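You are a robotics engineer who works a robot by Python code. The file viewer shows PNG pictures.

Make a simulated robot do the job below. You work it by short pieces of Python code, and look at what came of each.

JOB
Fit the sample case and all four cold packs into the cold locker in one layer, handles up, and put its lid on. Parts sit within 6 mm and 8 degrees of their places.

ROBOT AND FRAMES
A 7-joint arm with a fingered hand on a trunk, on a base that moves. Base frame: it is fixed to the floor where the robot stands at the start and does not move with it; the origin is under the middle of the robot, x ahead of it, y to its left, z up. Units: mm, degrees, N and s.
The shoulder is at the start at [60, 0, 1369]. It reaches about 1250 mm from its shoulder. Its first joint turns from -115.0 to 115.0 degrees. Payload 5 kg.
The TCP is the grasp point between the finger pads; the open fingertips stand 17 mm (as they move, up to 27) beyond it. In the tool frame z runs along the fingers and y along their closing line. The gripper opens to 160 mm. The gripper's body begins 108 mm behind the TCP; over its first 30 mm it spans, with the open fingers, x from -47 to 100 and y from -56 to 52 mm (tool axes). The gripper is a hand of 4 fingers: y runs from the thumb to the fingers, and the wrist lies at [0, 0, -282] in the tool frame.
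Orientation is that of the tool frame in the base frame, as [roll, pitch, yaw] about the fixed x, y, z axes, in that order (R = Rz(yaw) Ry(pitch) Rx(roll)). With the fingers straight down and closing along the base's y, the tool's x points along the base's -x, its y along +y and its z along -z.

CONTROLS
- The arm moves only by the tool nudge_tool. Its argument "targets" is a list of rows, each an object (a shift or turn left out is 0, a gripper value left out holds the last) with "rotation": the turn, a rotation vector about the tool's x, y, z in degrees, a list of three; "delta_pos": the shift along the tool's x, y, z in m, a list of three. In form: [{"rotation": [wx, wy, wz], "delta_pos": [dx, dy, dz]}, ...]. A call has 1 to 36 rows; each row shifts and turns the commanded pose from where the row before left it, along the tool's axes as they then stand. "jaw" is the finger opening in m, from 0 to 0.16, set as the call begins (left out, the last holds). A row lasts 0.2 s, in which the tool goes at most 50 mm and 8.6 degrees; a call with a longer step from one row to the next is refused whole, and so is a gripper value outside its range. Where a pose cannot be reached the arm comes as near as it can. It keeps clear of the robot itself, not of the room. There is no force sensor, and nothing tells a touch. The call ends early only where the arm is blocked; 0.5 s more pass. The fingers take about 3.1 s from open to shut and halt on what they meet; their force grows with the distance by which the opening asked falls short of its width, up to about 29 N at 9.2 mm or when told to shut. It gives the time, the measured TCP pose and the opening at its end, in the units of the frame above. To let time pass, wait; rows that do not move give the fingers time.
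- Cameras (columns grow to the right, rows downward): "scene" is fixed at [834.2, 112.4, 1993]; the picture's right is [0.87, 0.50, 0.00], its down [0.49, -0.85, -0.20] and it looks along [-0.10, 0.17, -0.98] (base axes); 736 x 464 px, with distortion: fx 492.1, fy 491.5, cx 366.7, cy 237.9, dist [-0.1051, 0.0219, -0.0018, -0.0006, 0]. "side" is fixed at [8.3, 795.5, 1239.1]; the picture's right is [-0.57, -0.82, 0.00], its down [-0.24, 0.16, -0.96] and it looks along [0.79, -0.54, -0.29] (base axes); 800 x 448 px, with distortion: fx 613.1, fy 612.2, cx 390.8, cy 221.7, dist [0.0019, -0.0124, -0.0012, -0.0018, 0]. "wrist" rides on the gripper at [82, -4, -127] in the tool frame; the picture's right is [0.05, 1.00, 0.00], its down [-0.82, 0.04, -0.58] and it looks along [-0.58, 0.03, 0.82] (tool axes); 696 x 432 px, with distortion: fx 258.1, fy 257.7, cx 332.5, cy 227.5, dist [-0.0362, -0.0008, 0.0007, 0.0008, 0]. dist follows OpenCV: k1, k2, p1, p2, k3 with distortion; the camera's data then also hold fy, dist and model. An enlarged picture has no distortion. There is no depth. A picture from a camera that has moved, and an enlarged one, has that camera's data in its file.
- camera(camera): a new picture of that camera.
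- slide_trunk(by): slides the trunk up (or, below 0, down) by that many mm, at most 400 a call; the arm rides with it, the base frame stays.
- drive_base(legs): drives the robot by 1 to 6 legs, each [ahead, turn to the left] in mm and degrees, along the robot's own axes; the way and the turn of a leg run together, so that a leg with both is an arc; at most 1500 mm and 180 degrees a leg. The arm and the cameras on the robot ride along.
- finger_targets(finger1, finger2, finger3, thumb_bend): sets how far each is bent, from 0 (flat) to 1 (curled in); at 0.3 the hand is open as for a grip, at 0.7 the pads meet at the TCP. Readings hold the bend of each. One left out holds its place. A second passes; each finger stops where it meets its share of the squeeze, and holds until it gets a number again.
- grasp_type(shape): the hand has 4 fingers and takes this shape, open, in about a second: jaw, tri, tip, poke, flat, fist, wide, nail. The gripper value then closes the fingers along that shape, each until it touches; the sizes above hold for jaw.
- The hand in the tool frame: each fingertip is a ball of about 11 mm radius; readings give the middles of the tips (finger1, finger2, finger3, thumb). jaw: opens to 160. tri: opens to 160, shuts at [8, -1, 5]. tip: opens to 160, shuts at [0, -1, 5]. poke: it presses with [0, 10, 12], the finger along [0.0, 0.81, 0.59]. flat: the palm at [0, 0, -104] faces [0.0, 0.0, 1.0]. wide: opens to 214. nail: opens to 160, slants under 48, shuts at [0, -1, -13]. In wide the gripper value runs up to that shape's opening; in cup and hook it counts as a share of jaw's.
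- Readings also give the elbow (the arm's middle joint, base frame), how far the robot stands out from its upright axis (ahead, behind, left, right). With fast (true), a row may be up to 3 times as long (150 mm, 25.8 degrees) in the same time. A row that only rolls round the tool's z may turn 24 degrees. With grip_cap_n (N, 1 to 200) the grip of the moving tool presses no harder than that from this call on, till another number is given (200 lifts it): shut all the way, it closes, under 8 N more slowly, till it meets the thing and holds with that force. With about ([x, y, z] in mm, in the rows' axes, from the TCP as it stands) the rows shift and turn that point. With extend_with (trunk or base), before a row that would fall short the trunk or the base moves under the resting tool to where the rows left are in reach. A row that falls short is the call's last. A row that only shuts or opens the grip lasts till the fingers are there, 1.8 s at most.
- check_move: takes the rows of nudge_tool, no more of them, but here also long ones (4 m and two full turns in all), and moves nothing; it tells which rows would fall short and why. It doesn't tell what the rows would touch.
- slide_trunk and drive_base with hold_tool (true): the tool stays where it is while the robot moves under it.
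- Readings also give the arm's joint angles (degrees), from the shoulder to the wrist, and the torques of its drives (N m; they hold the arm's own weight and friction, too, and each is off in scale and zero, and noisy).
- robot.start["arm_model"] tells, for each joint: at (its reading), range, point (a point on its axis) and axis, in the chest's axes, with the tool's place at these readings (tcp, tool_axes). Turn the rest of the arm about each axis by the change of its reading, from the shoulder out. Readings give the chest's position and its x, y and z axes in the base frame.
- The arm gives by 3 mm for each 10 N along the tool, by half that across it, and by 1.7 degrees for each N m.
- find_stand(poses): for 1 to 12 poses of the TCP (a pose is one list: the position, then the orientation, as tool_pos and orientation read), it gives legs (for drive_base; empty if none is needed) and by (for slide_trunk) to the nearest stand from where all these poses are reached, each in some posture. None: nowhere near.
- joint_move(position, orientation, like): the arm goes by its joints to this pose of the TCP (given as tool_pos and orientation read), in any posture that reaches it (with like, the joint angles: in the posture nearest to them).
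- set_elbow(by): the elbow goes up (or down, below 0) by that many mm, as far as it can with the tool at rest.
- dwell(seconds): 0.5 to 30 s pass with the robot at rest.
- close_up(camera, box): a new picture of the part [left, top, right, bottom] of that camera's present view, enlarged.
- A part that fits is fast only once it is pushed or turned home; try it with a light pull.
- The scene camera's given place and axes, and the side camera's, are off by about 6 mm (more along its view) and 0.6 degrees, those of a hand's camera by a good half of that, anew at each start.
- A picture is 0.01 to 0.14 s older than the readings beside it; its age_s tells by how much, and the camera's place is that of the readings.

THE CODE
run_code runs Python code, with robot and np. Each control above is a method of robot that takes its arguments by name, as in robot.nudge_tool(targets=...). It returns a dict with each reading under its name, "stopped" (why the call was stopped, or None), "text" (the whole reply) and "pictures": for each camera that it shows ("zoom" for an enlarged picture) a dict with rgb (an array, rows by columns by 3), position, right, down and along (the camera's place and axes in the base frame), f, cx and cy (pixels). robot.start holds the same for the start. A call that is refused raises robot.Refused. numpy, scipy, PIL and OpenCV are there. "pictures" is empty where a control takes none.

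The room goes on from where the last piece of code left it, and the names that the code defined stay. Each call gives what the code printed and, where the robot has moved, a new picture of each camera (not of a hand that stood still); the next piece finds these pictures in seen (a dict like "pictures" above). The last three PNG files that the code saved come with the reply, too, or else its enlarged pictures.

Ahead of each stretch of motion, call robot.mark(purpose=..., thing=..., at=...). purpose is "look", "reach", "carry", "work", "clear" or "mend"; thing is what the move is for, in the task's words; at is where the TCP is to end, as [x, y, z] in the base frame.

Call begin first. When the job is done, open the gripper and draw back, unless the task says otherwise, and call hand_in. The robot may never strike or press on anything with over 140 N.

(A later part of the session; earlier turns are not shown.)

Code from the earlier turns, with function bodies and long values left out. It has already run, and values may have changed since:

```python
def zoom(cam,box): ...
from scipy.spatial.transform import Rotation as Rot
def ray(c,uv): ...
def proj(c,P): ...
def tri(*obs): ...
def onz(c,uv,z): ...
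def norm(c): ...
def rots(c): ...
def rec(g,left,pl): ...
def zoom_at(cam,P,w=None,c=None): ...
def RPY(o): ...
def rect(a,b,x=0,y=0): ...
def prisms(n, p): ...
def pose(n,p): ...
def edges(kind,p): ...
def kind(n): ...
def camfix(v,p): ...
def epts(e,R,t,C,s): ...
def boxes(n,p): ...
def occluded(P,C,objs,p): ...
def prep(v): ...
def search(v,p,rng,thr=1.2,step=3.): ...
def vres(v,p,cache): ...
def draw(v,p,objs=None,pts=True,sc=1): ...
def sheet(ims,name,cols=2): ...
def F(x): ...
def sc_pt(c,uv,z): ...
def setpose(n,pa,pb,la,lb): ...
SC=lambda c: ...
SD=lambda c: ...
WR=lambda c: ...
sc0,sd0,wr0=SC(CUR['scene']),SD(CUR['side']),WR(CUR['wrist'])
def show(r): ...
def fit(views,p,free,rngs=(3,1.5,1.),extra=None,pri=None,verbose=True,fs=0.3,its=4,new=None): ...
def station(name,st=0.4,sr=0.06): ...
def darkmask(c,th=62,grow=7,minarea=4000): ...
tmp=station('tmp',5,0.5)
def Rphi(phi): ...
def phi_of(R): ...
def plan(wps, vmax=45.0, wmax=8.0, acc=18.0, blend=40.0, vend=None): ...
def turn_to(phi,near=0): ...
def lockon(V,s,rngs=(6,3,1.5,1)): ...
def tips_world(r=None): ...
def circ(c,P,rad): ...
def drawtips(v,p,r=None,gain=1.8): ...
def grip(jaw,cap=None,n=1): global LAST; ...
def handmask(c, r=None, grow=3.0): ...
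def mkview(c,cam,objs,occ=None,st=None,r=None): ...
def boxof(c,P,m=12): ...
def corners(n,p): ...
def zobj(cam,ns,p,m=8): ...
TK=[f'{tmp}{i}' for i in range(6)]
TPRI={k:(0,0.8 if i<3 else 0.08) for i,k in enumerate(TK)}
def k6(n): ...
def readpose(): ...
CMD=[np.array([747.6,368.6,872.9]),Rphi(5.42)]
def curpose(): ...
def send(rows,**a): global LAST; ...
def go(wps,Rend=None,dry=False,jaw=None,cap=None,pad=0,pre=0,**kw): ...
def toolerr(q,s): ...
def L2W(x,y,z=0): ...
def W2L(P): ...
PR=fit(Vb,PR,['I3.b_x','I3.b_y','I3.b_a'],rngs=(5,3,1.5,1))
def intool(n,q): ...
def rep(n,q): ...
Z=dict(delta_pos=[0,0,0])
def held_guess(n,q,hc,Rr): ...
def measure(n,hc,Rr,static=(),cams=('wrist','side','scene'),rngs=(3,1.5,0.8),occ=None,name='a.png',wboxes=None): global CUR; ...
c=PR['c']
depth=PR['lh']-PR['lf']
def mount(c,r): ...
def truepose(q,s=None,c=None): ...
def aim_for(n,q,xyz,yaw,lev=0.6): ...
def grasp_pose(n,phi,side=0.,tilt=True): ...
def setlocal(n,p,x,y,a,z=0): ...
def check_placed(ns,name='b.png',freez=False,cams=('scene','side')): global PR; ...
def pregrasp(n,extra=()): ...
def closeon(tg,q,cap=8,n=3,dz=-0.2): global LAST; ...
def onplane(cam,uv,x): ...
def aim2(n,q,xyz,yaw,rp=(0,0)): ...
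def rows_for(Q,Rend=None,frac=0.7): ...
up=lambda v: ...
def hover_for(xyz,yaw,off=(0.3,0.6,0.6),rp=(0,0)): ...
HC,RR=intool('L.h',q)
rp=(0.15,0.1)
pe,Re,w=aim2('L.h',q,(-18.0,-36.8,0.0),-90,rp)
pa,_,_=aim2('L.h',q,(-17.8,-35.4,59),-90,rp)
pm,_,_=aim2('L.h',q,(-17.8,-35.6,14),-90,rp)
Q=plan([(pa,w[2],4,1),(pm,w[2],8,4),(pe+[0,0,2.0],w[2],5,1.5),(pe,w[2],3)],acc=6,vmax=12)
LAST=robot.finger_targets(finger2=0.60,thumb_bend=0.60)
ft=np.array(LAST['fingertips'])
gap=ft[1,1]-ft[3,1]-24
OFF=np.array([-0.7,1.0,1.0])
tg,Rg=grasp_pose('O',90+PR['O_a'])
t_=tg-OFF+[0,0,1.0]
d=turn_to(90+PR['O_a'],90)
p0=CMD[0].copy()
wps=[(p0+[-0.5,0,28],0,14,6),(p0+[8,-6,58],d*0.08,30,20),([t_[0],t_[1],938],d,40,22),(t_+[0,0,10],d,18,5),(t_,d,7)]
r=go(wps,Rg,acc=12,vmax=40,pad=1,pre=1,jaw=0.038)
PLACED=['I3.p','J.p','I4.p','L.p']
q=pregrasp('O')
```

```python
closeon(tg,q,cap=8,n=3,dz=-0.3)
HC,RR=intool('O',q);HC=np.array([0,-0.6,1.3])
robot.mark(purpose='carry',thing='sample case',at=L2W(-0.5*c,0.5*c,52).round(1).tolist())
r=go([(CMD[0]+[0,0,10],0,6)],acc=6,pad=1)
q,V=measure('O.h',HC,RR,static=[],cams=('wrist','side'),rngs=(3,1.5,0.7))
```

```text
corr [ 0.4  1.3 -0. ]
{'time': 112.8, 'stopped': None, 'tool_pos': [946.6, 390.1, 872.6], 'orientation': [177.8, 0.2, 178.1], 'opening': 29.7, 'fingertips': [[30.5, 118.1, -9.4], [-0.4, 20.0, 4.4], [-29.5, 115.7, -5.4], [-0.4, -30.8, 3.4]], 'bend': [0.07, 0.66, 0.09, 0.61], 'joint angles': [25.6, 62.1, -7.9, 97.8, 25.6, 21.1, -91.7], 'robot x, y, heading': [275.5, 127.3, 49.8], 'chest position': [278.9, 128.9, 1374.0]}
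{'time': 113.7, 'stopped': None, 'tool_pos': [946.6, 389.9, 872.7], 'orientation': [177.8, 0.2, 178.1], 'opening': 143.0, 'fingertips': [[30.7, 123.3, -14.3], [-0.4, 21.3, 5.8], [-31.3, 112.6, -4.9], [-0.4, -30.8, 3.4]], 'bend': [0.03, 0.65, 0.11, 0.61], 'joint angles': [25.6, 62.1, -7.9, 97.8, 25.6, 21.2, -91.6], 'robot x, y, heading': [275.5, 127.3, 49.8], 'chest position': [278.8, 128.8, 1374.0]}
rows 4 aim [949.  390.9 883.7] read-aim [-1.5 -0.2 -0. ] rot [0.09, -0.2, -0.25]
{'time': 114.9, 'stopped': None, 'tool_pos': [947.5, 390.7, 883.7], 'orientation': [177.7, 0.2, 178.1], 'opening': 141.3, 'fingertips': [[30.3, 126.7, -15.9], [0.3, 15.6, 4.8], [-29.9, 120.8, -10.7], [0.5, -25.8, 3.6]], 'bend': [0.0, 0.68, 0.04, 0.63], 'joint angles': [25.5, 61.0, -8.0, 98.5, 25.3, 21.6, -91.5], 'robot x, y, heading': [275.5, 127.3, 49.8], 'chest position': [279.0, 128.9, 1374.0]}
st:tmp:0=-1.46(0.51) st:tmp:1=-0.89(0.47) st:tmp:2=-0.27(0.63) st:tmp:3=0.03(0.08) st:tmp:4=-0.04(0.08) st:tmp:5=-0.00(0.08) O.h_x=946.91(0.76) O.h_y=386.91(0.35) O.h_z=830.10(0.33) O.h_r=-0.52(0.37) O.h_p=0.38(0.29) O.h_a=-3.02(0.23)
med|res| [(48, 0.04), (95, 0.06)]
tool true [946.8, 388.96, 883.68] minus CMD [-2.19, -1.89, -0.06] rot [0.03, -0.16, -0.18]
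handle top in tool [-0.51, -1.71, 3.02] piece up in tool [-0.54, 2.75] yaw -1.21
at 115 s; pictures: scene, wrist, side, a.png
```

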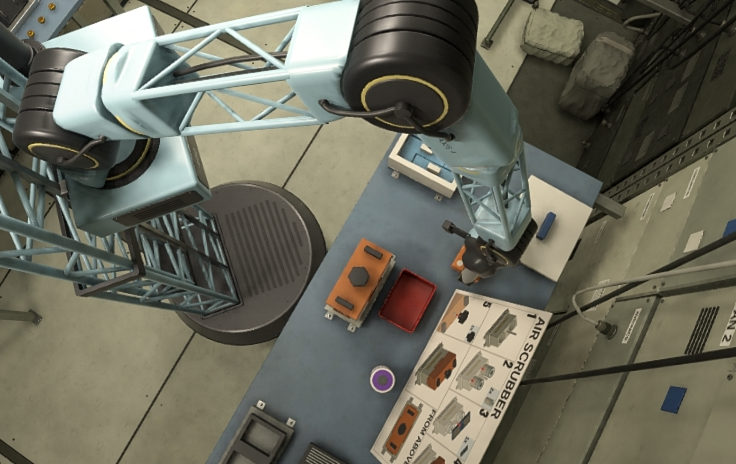

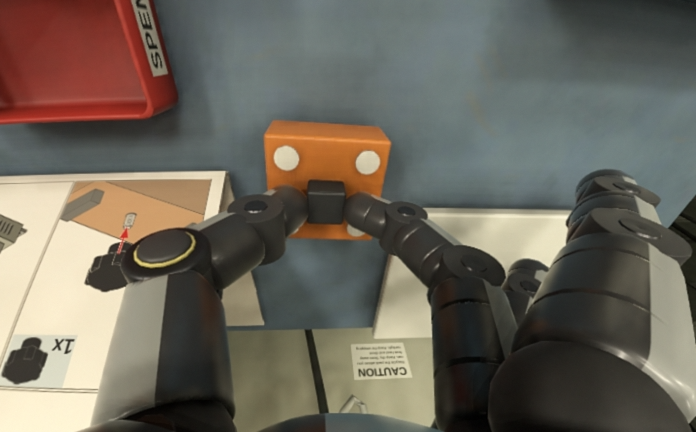

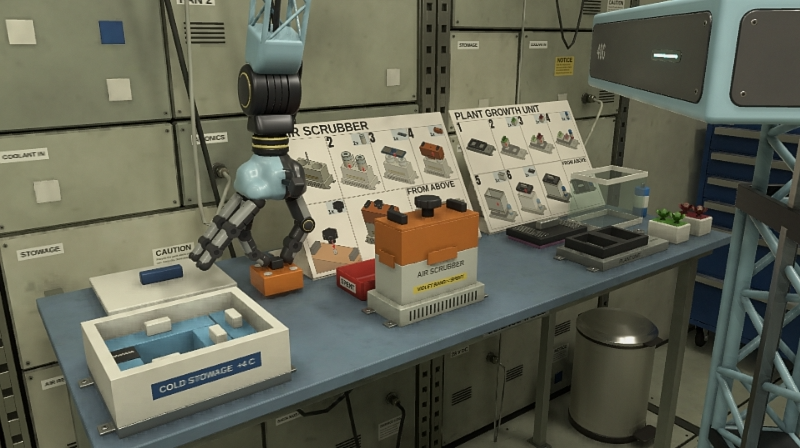

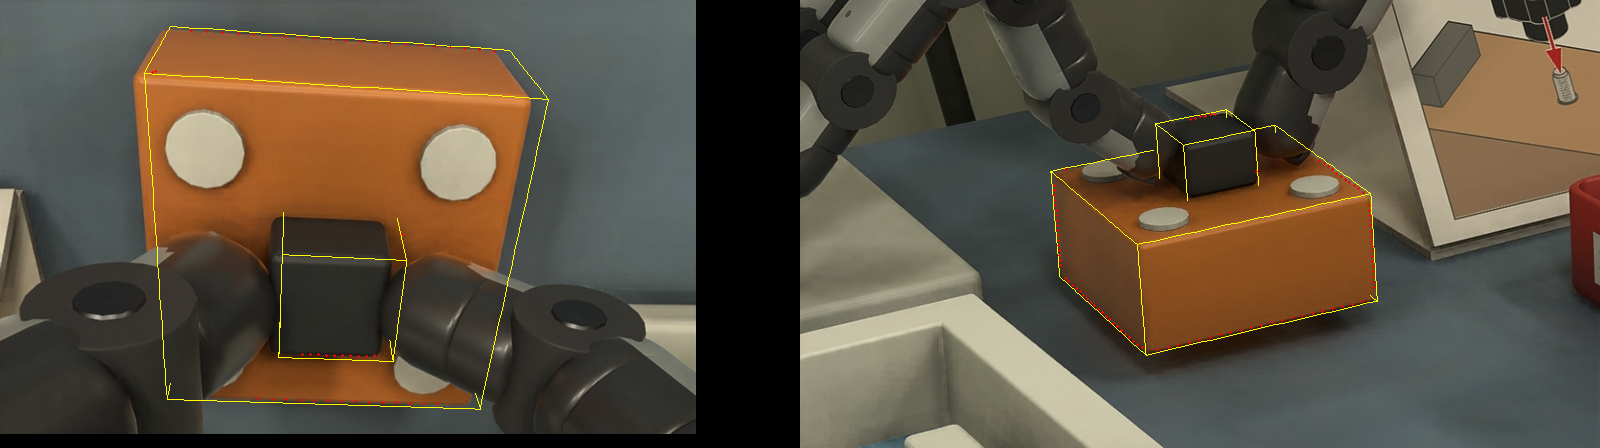

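```python
HC=np.array([0,-4.5,2.0])
q,V=measure('O.h',HC,RR,static=[],cams=('wrist','side'),rngs=(3,1.5,0.7))
sa=zoom('side',[235,245,315,290]);wz=zoom('wrist',[250,165,405,245])
sheet([drawtips(dict(c=sa,cam='side'),PR),drawtips(dict(c=wz,cam='wrist',st=tmp),q)],'b.png')
```

```text
st:tmp:0=0.41(0.39) st:tmp:1=-0.47(0.43) st:tmp:2=0.50(0.59) st:tmp:3=0.01(0.08) st:tmp:4=0.01(0.08) st:tmp:5=0.01(0.08) O.h_x=947.64(0.68) O.h_y=386.61(0.31) O.h_z=829.83(0.29) O.h_r=-0.45(0.26) O.h_p=0.30(0.25) O.h_a=-2.86(0.19)
med|res| [(100, 0.03), (95, 0.06)]
tool true [947.58, 390.99, 883.4] minus CMD [-1.4, 0.14, -0.34] rot [0.08, -0.17, -0.16]
handle top in tool [-0.45, -4.1, 2.92] piece up in tool [-0.47, 2.74] yaw -1.07
at 115 s; pictures: a.png, b.png
```

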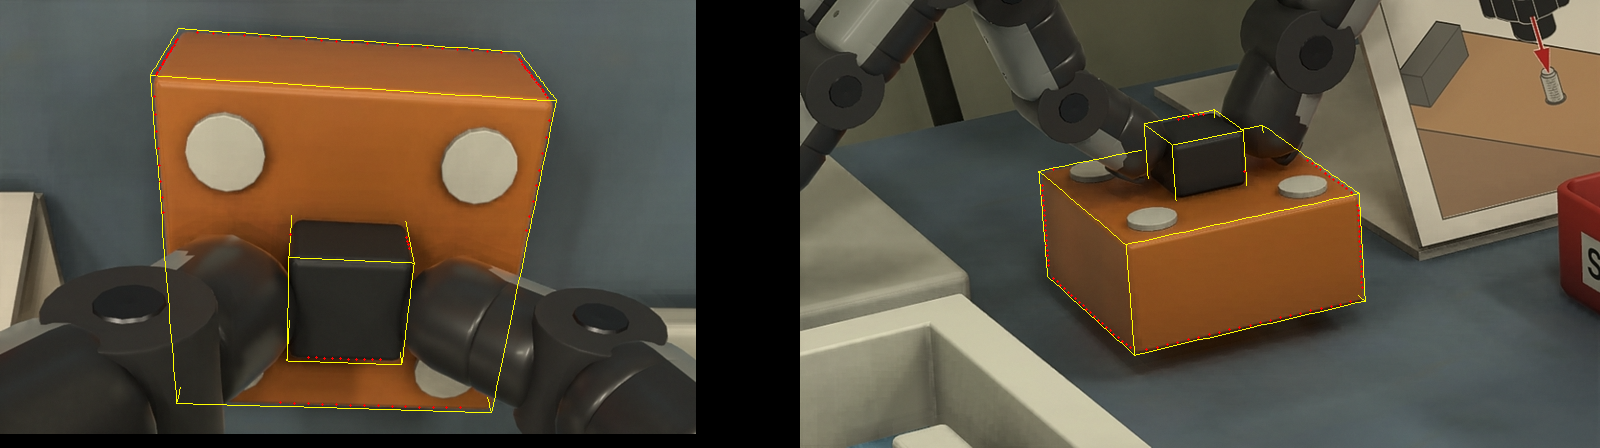

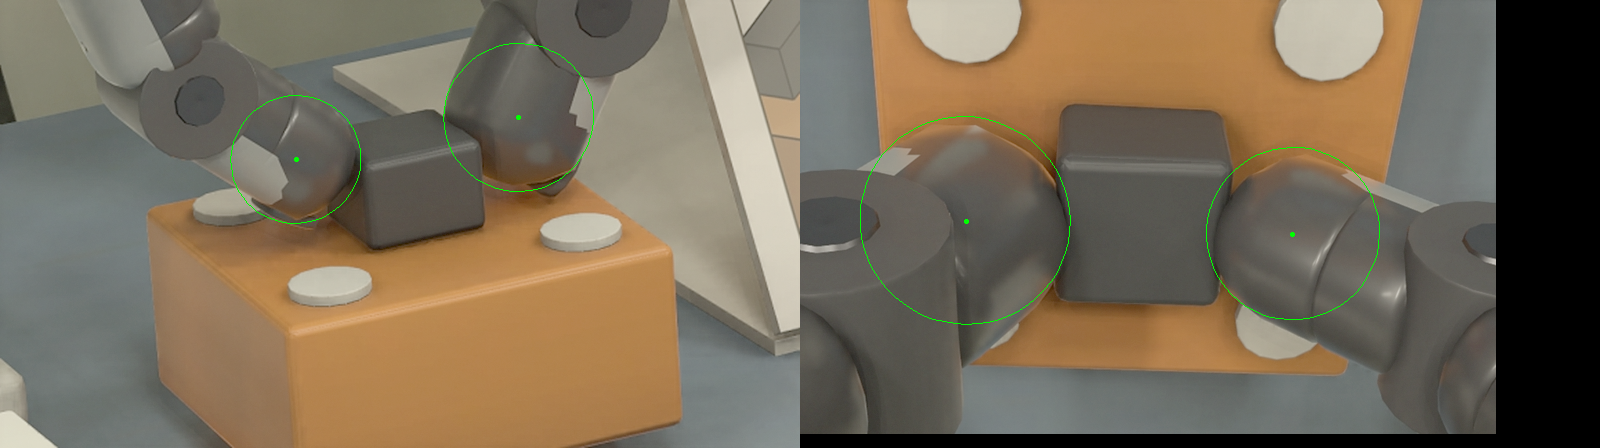

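```python
HC,RR=intool('O.h',q)
LAST=robot.dwell(seconds=1.2);show(LAST)
q,V=measure('O.h',HC,RR,static=[],cams=('wrist','side'),rngs=(2,1,0.7))
```

```text
{'time': 116.1, 'stopped': None, 'tool_pos': [947.6, 390.7, 883.7], 'orientation': [177.7, 0.2, 178.1], 'opening': 141.4, 'fingertips': [[30.3, 126.7, -15.9], [0.3, 15.6, 4.8], [-30.2, 119.5, -9.7], [0.5, -25.8, 3.6]], 'bend': [0.0, 0.68, 0.06, 0.63], 'joint angles': [25.5, 61.0, -8.0, 98.5, 25.3, 21.6, -91.4], 'robot x, y, heading': [275.5, 127.3, 49.8], 'chest position': [279.0, 128.9, 1374.0]}
st:tmp:0=0.27(0.39) st:tmp:1=-0.24(0.43) st:tmp:2=0.24(0.59) st:tmp:3=0.01(0.08) st:tmp:4=0.01(0.08) st:tmp:5=0.01(0.08) O.h_x=947.87(0.68) O.h_y=386.42(0.31) O.h_z=830.18(0.30) O.h_r=-0.46(0.27) O.h_p=0.22(0.26) O.h_a=-2.86(0.19)
med|res| [(99, 0.03), (94, 0.05)]
tool true [947.74, 390.81, 883.75] minus CMD [-1.24, -0.04, 0.01] rot [0.07, -0.18, -0.17]
handle top in tool [-0.46, -4.11, 2.91] piece up in tool [-0.4, 2.73] yaw -1.06
at 116 s; pictures: scene, wrist, side, a.png
```

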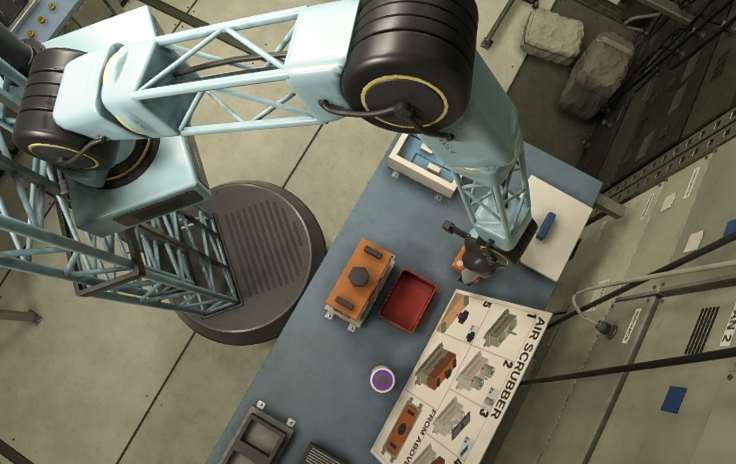

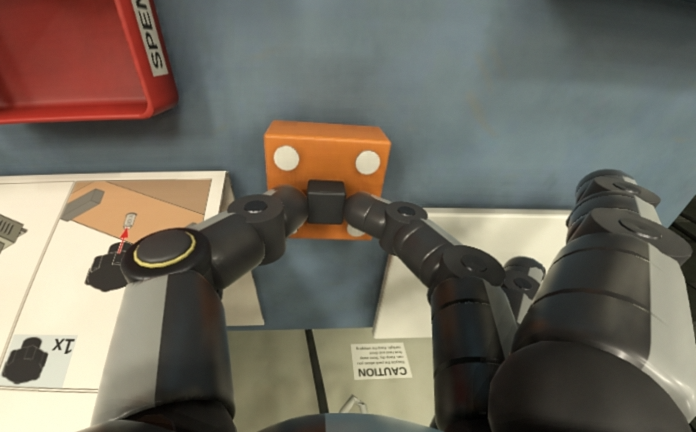

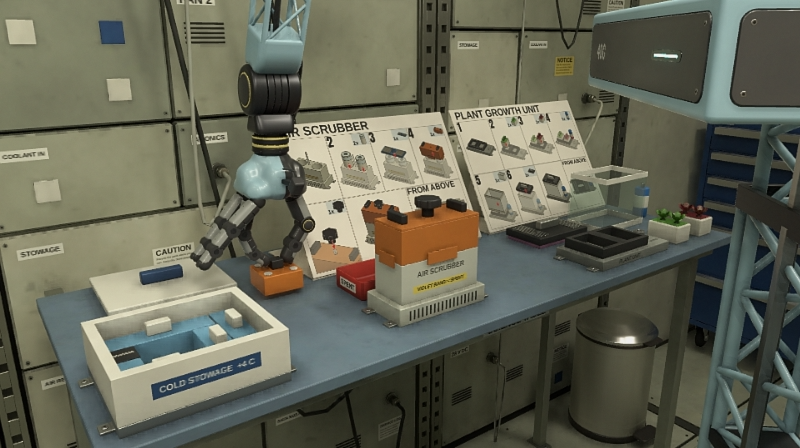

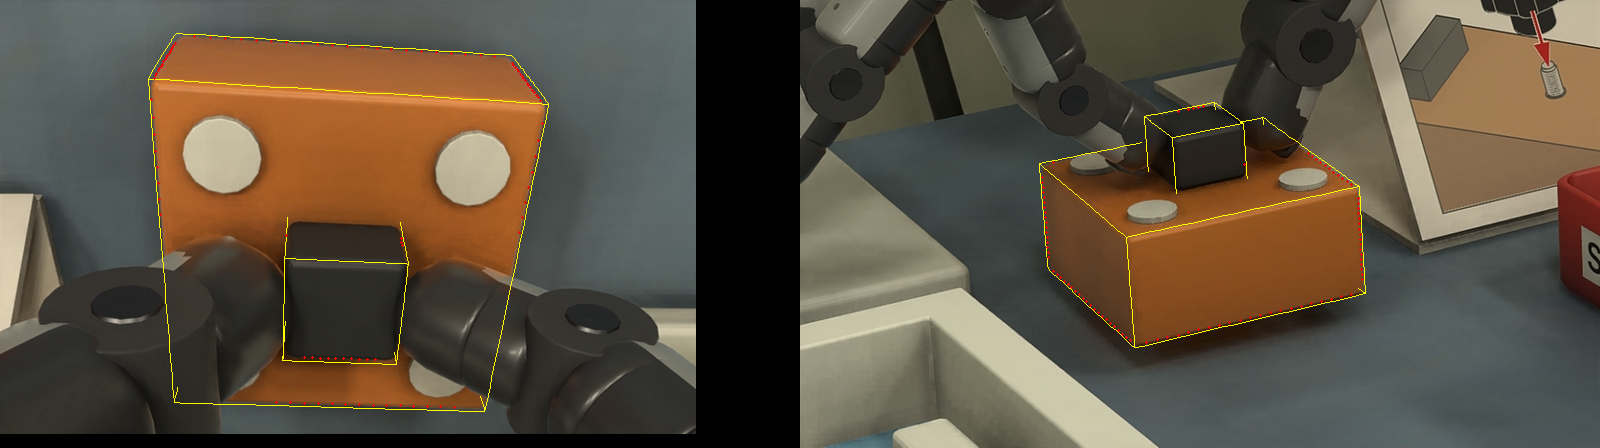

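```python
HC,RR=intool('O.h',q)
robot.mark(purpose='carry',thing='sample case',at=L2W(0,0.5*c+4,53).round(1).tolist())
hov,Re=hover_for((0,17.4,depth+4),0,off=(-0.2,1.3,1.3));print(hov,Rot.from_matrix(Re).as_euler('xyz',degrees=True))
d=turn_to(phi_of(Re),0);p0=CMD[0].copy()
wps=[(p0+[0,0,15],0,12,8),([p0[0]-30,p0[1]+35,968],d*0.3,26,30),(hov+[0,0,16],d,28,12),(hov,d,7)]
r=go(wps,Re,acc=6,vmax=28,wmax=6,pad=1)
q,V=measure('O.h',HC,RR,static=['lock'],occ=['lock']+PLACED,wboxes=[[150,30,540,275]])
print('in locker',np.round(W2L(pose('O.h',q)[1]),2))
Vs=[mkview(zobj(cam,['L.p'],PR),cam,['L.p'],['lock','O.h']+PLACED) for cam in ('scene','side')]+[mkview(zoom('wrist',[150,60,400,215]),'wrist',['L.p'],['lock','O.h']+PLACED,st=tmp)]
for v in Vs: v['skip']=lambda n,k,ty:ty=='b'
qq=fit(Vs,q,['L.p_x','L.p_y','L.p_a'],rngs=(1.2,0.7));print('L',np.round(W2L(pose('L.p',qq)[1]),2),qq['L.p_a']-PR['lock_a'])
sheet([draw(v,qq) for v in Vs],'b.png')
```

```text
[744.  626.  951.1] [ 177.3    0.4 -178.5]
rows 20 aim [744.  626.  951.1] read-aim [-0.5  0.9  1.4] rot [0.17, 0.1, -0.48]
{'time': 120.3, 'stopped': None, 'tool_pos': [743.5, 626.9, 952.5], 'orientation': [177.1, 0.3, -179.0], 'opening': 141.3, 'fingertips': [[30.3, 126.7, -15.9], [0.3, 15.6, 4.8], [-30.2, 119.5, -9.7], [0.5, -25.8, 3.6]], 'bend': [0.0, 0.68, 0.06, 0.63], 'joint angles': [-4.3, 51.7, -10.1, 109.4, 29.8, 19.5, -71.4], 'robot x, y, heading': [275.5, 127.3, 49.8], 'chest position': [278.8, 129.1, 1374.2]}
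st:tmp:0=-0.43(0.20) st:tmp:1=-0.36(0.18) st:tmp:2=0.81(0.07) st:tmp:3=-0.02(0.05) st:tmp:4=-0.03(0.05) st:tmp:5=-0.03(0.04) O.h_x=744.44(0.10) O.h_y=622.97(0.09) O.h_z=897.93(0.11) O.h_r=-0.21(0.25) O.h_p=-0.06(0.24) O.h_a=0.03(0.11)
med|res| [(130, 0.04), (98, 0.08), (51, 0.03), (263, 0.08)]
tool true [743.77, 627.01, 951.81] minus CMD [-0.21, 1.04, 0.69] rot [0.1, -0.01, -0.43]
handle top in tool [-0.52, -4.03, 3.19] piece up in tool [-0.35, 3.05] yaw -1.03
in locker [ 0.1 17.1 62.2]
L.p_x=726.91(0.07) L.p_y=568.55(0.04) L.p_a=-89.77(0.09)
med|res| [(101, 0.09), (63, 0.07), (79, 0.06)]
L [-17.9 -37.2   0.2] -90.20875801253145
at 120 s; pictures: scene, wrist, side, a.png, b.png
```

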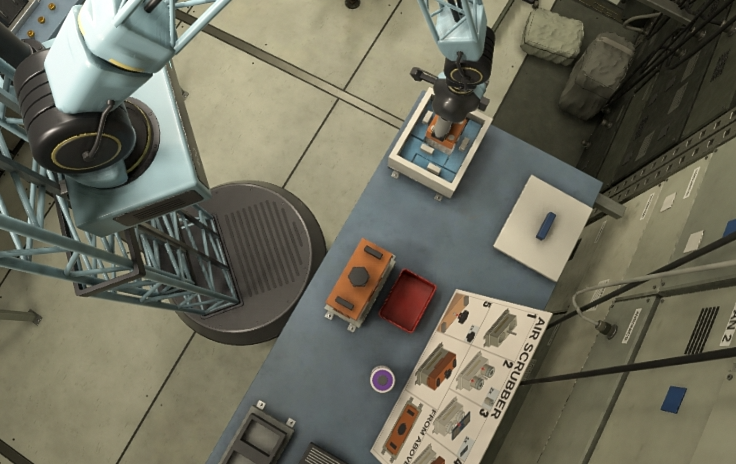

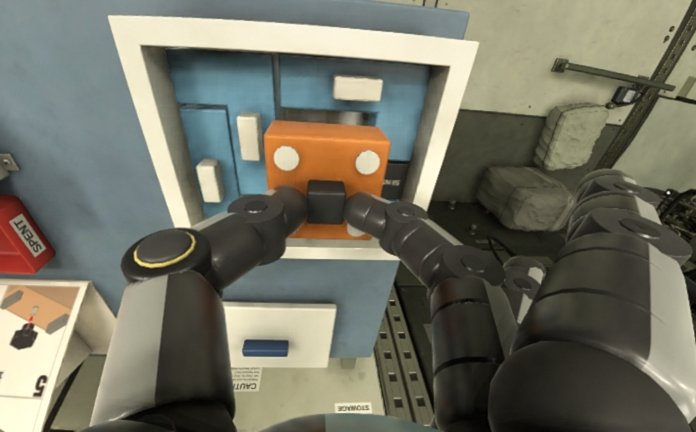

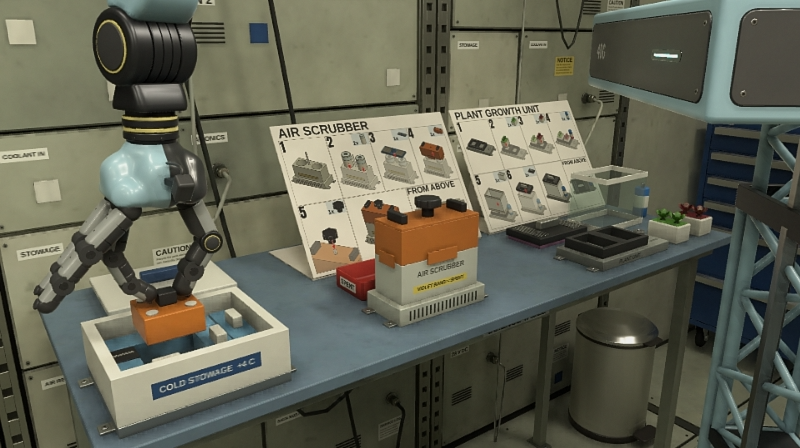

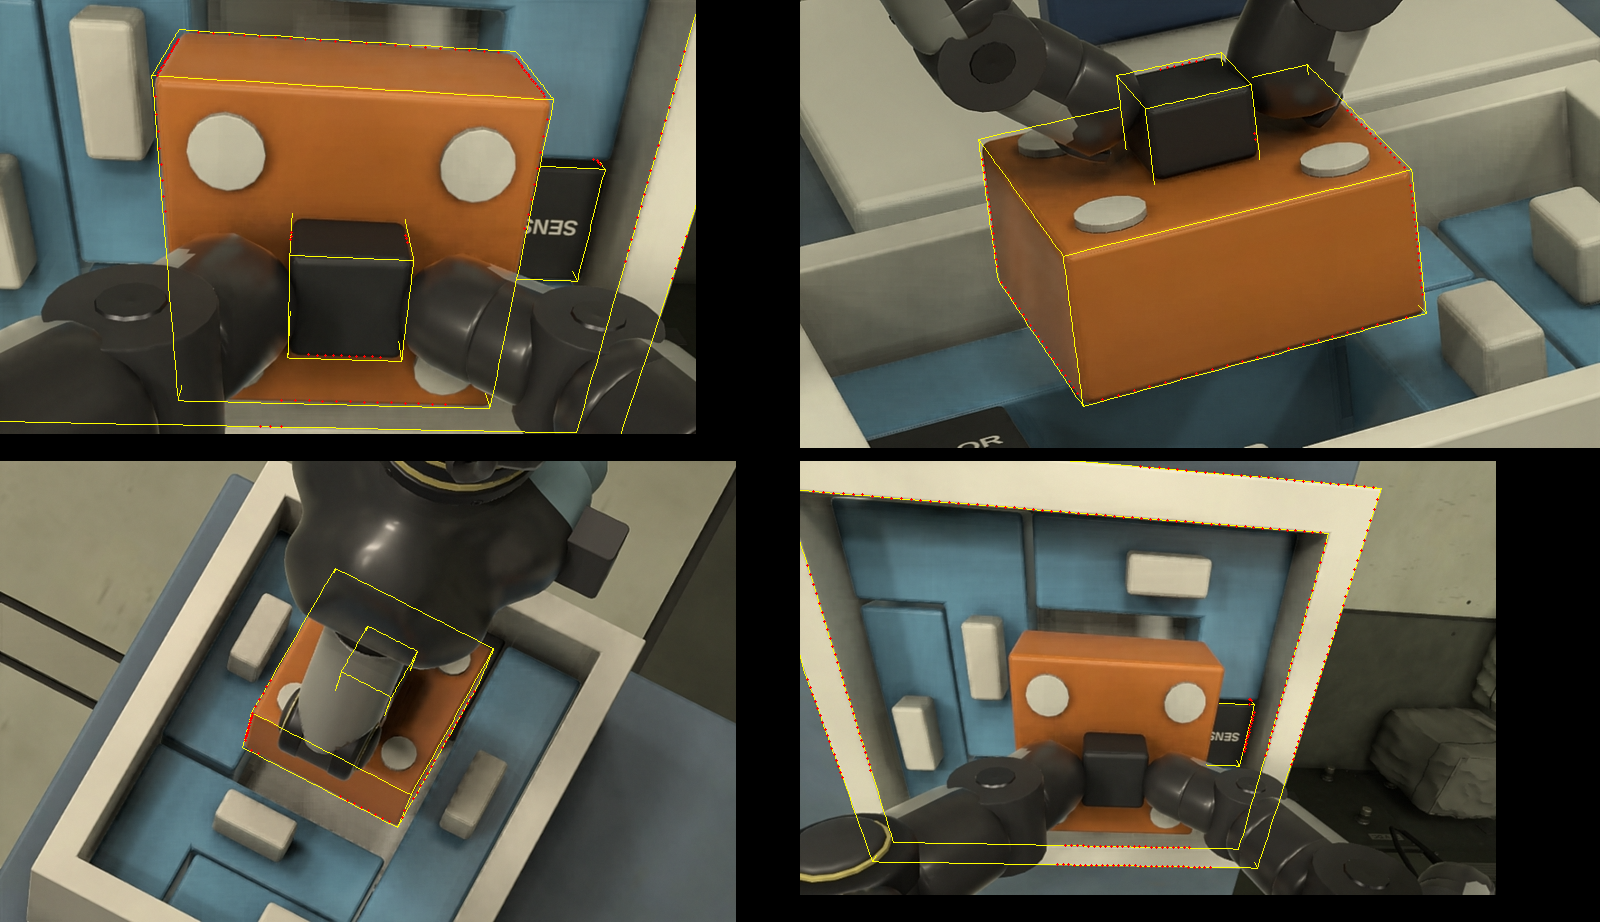

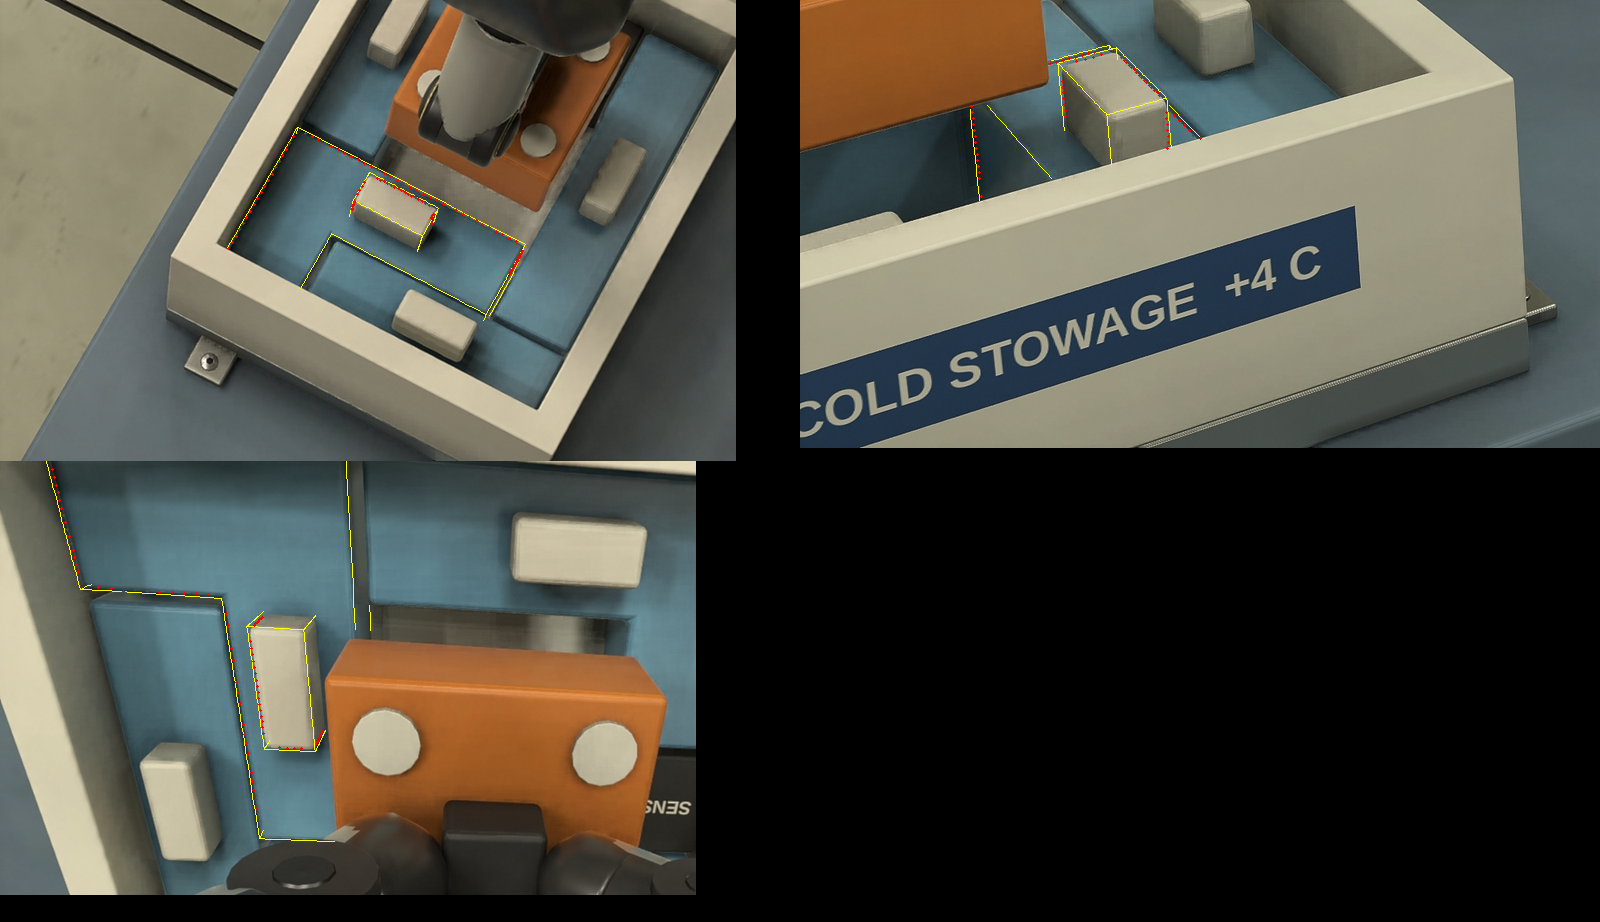

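```python
PR.update({k:qq[k] for k in ('L.p_x','L.p_y','L.p_a')})
HC,RR=intool('O.h',q)
pe,Re,w=aim2('O.h',q,(0.0,17.5,-0.2),0);print(pe,w)
pa,_,_=aim2('O.h',q,(0.0,17.5,44),0)
Q=plan([(pa,w[2],9,3),(pe+[0,0,2.5],w[2],7,1.5),(pe,w[2],3)],acc=6,vmax=12)
r=send(rows_for(Q,Re,0.25)+[Z]);show(r)
q,V=measure('O.h',HC,RR,static=['lock'],occ=['lock']+PLACED,wboxes=[[70,0,600,330]],rngs=(2,1.2,0.8))
print('in locker',np.round(W2L(pose('O.h',q)[1]),2))
```

```text
[744.  626.2 888.7] [0.2 0.1 0.4]
{'time': 122.8, 'stopped': None, 'tool_pos': [744.1, 624.9, 888.9], 'orientation': [176.6, 0.6, -178.4], 'opening': 141.1, 'fingertips': [[30.3, 126.7, -15.9], [0.3, 15.6, 4.8], [-30.2, 119.5, -9.7], [0.5, -25.8, 3.6]], 'bend': [0.0, 0.68, 0.06, 0.63], 'joint angles': [-0.8, 57.9, -5.9, 107.1, 29.9, 14.2, -73.0], 'robot x, y, heading': [275.5, 127.3, 49.8], 'chest position': [278.7, 129.2, 1374.3]}
st:tmp:0=1.22(0.19) st:tmp:1=1.38(0.11) st:tmp:2=0.13(0.04) st:tmp:3=-0.05(0.04) st:tmp:4=0.00(0.05) st:tmp:5=0.09(0.04) O.h_x=744.28(0.16) O.h_y=622.83(0.23) O.h_z=835.76(0.15) O.h_r=-0.28(0.43) O.h_p=0.07(0.30) O.h_a=0.41(0.25)
med|res| [(60, 0.04), (19, 0.13), (28, 0.04), (293, 0.1)]
tool true [743.74, 626.88, 889.37] minus CMD [-0.22, 0.66, 0.66] rot [0.45, -0.12, -0.29]
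handle top in tool [-0.47, -4.0, 2.89] piece up in tool [-0.55, 3.66] yaw -1.21
in locker [-0.1 16.9  0. ]
at 123 s; pictures: scene, wrist, side, a.png
```

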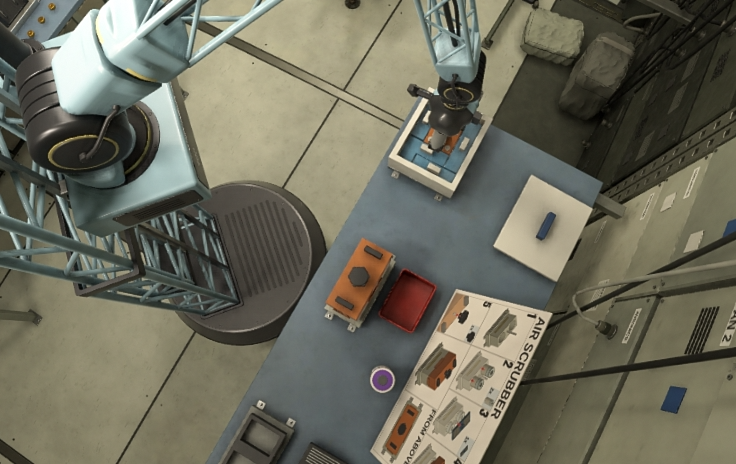

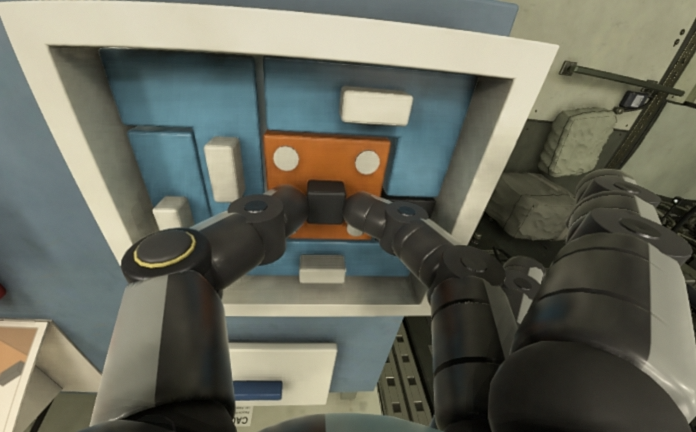

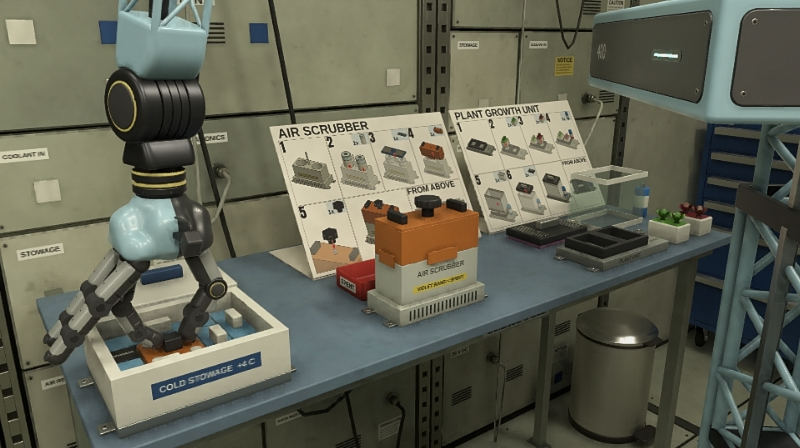

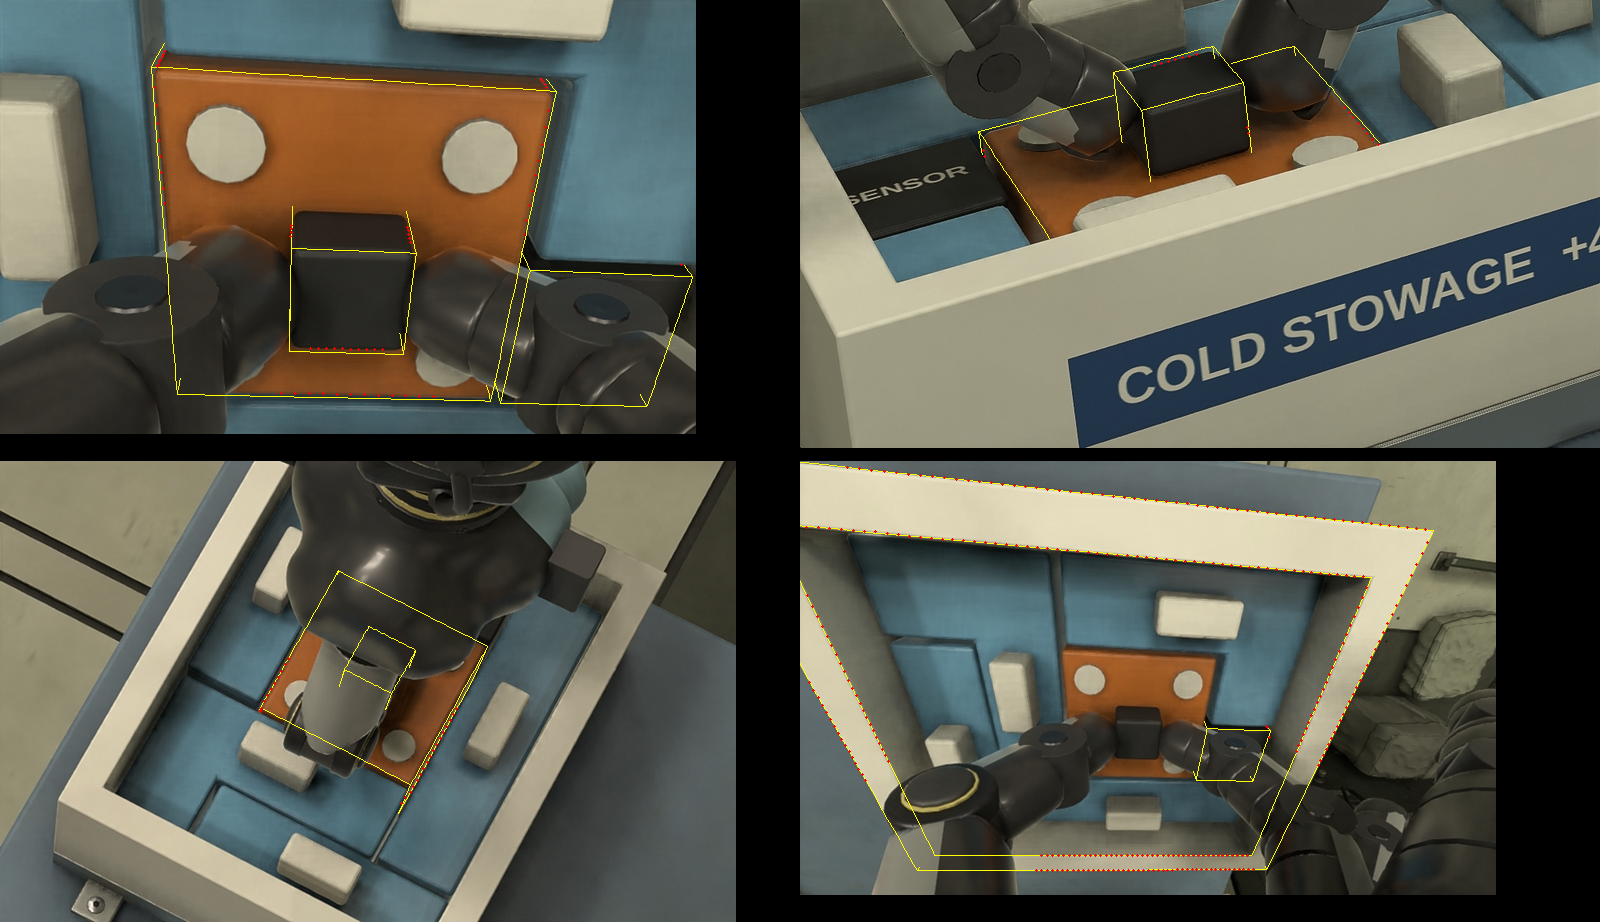

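```python
print('hose',*tri((sc0,(605,328)),(sd0,(222,172))))
robot.mark(purpose='clear',thing='sample case',at=(CMD[0]+[15,0,60]).round(1).tolist())
LAST=robot.finger_targets(finger2=0.625,thumb_bend=0.59);show(LAST)
ft=np.array(LAST['fingertips']);gap=ft[1,1]-ft[3,1]-24;print(gap)
if gap>26:
    p0=CMD[0].copy()
    r=go([(p0+[0,0,28],0,16,8),(p0+[15,-3,62],-6,25)],acc=12,vmax=30)
    robot.mark(purpose='reach',thing='lid',at=[1064,550,859])
    LAST=robot.grasp_type(shape='jaw');show(LAST)
```

```text
hose [1238.5  367.2  982.7] [0.9, 0.9]
{'time': 123.9, 'stopped': None, 'tool_pos': [744.3, 624.7, 889.0], 'orientation': [176.6, 0.6, -178.4], 'opening': 149.6, 'fingertips': [[30.3, 126.7, -15.9], [0.0, 25.5, 5.4], [-30.2, 119.5, -9.7], [-0.1, -34.1, 3.7]], 'bend': [0.0, 0.62, 0.06, 0.59], 'joint angles': [-0.8, 57.9, -5.9, 107.1, 29.9, 14.2, -73.0], 'robot x, y, heading': [275.5, 127.3, 49.8], 'chest position': [278.7, 129.0, 1374.2]}
35.6
rows 5 aim [759.  623.2 950.7] read-aim [-0.3 -1.8  1.3] rot [0.35, -0.08, -0.08]
{'time': 125.4, 'stopped': None, 'tool_pos': [758.7, 621.4, 952.0], 'orientation': [176.7, 0.4, 175.8], 'opening': 149.6, 'fingertips': [[30.3, 126.7, -15.9], [0.0, 25.5, 5.4], [-30.2, 119.5, -9.7], [-0.1, -34.1, 3.7]], 'bend': [0.0, 0.62, 0.06, 0.59], 'joint angles': [-3.8, 52.2, -11.1, 108.6, 32.6, 19.8, -69.8], 'robot x, y, heading': [275.5, 127.3, 49.8], 'chest position': [279.3, 129.0, 1374.9]}
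{'time': 126.3, 'stopped': None, 'tool_pos': [758.6, 621.7, 952.1], 'orientation': [176.8, 0.4, 176.0], 'opening': 159.0, 'fingertips': [[29.5, 92.0, 5.5], [-0.3, 85.5, 7.1], [-30.3, 90.9, 5.8], [0.2, -88.6, 5.3]], 'bend': [0.29, 0.32, 0.29, 0.32], 'joint angles': [-3.9, 52.2, -11.2, 108.6, 32.6, 19.8, -69.8], 'robot x, y, heading': [275.5, 127.3, 49.8], 'chest position': [279.1, 129.1, 1374.9]}
at 126 s; pictures: scene, wrist, side
```

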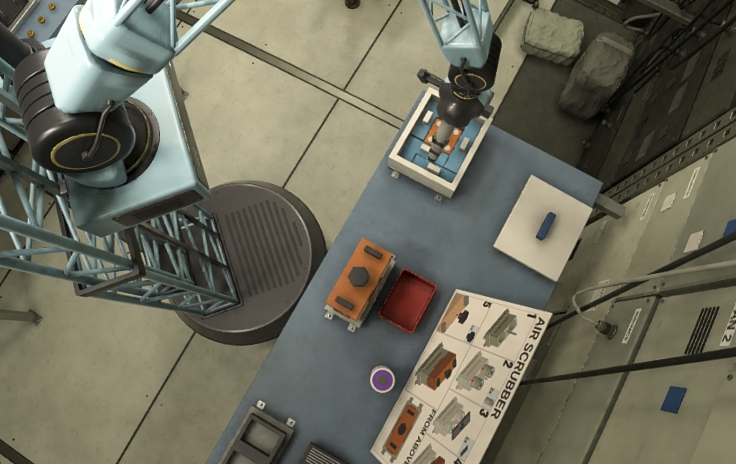

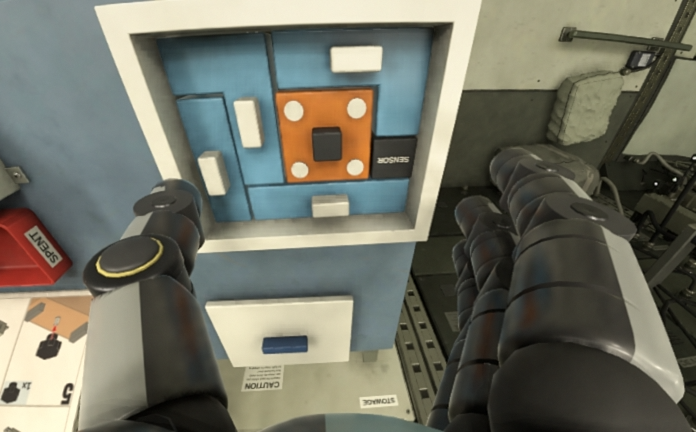

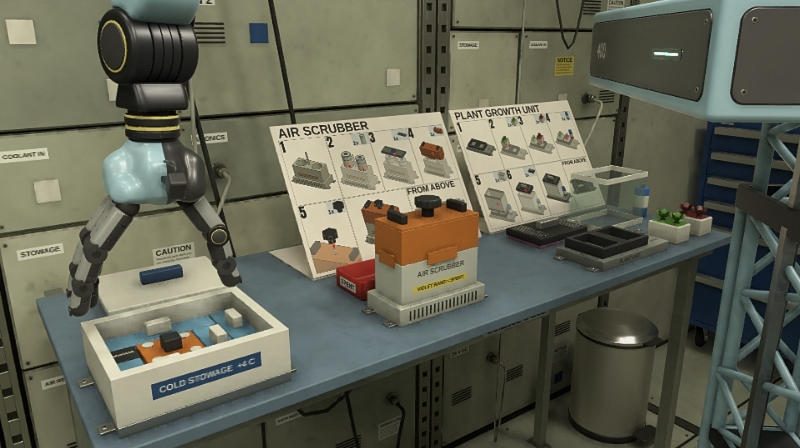

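```python
CUR={c_:robot.camera(camera=c_)['pictures'][c_] for c_ in ('wrist','scene','side')}
setlocal('O.p',PR,-0.1,17,0,0.2);PLACED=['I3.p','J.p','I4.p','L.p','O.p'];occ=['lock']+PLACED
V=[mkview(zoom('wrist',[90,0,500,255]),'wrist',occ,st=tmp),mkview(zoom('wrist',[150,15,440,225]),'wrist',PLACED,occ,st=tmp),mkview(zobj('side',['lock'],PR,2),'side',PLACED,occ),mkview(zobj('scene',['lock'],PR,2),'scene',PLACED,occ)]
for v in V: v['skip']=lambda n,k,ty:ty in 'b' or (ty=='v' and k==0 and n!='lock')
q=fit(V[:1],PR,TK,rngs=(2.5,1.2),pri=TPRI,verbose=False)
q=fit(V,q,TK+[f'{n}_{k}' for n in PLACED for k in 'xyza'],rngs=(1,0.7),pri=TPRI,verbose=False)
nom={'I3.p':(c/2,-2*c,0),'J.p':(-1.5*c,c,180),'I4.p':(1.5*c,c/2,90),'L.p':(-c/2,-c,-90),'O.p':(0,c/2,0)}
for n in PLACED: print(n,'off its cell by',np.round(W2L(pose(n,q)[1])-[*nom[n][:2],0],2).tolist(),'deg %.2f'%(q[n+'_a']-PR['lock_a']-nom[n][2]))
sheet([draw(v,q) for v in V],'b.png')
good=all(abs(W2L(pose(n,q)[1])[2])<1.5 for n in PLACED)
if good:
    phi=PR['lid_a'];Rg=Rphi(phi);tg=np.array([PR['lid_x'],PR['lid_y'],PR['zt']+PR['ldh']+19.3])+0.5*Rg[:,1];print(tg)
    OFF=np.array([-0.3,0.3,0.3]);t_=tg-OFF+[0,0,0.7];d=turn_to(phi,-90)
    r=go([([t_[0],t_[1],935],d,42,30),(t_+[0,0,10],d,20,5),(t_,d,7)],Rg,acc=12,vmax=42,pad=1,jaw=0.034)
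    CUR={c_:robot.camera(camera=c_)['pictures'][c_] for c_ in ('wrist','scene','side')}
    V=[mkview(zoom('wrist',[120,0,560,300]),'wrist',['lid'],st=tmp),mkview(zoom('wrist',[250,130,420,260]),'wrist',['lid'],st=tmp)]
    q=fit(V,PR,TK,rngs=(2.5,1.2,0.7),pri={k:(0,1.2 if i<3 else 0.08) for i,k in enumerate(TK)});print('true',truepose(q)[0],'target',tg)
    sheet([draw(v,q) for v in V],'a.png')
```

```text
I3.p off its cell by [1.18, -0.73, 0.18] deg 0.06
J.p off its cell by [-0.72, 1.3, 0.09] deg -0.13
I4.p off its cell by [0.47, 0.14, 0.18] deg 0.39
L.p off its cell by [0.22, -1.3, -0.02] deg 0.00
O.p off its cell by [-0.18, -0.86, 0.21] deg 0.27
[1064.7  550.1  859.2]
rows 18 aim [1065.   549.8  859.6] read-aim [-0.4 -2.2  1.5] rot [0.2, 0.1, -0.01]
{'time': 130.2, 'stopped': None, 'tool_pos': [1064.6, 547.6, 861.1], 'orientation': [-179.9, -0.2, 89.2], 'opening': 35.3, 'fingertips': [[29.3, 26.9, 5.9], [0.3, 27.2, 6.3], [-29.8, 27.2, 5.9], [0.0, -30.2, 4.7]], 'bend': [0.62, 0.62, 0.62, 0.61], 'joint angles': [5.6, 81.1, -35.7, 62.2, 48.6, 50.5, 2.8], 'robot x, y, heading': [275.5, 127.3, 49.8], 'chest position': [279.4, 128.2, 1370.9]}
st:tmp:0=2.03(0.18) st:tmp:1=-0.34(0.26) st:tmp:2=0.94(0.20) st:tmp:3=-0.00(0.07) st:tmp:4=0.04(0.07) st:tmp:5=0.03(0.04)
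med|res| [(106, 0.05), (50, 0.1)]
true [1065.6  549.   860.3] target [1064.7  550.1  859.2]
at 130 s; pictures: scene, wrist, side, b.png, a.png
```

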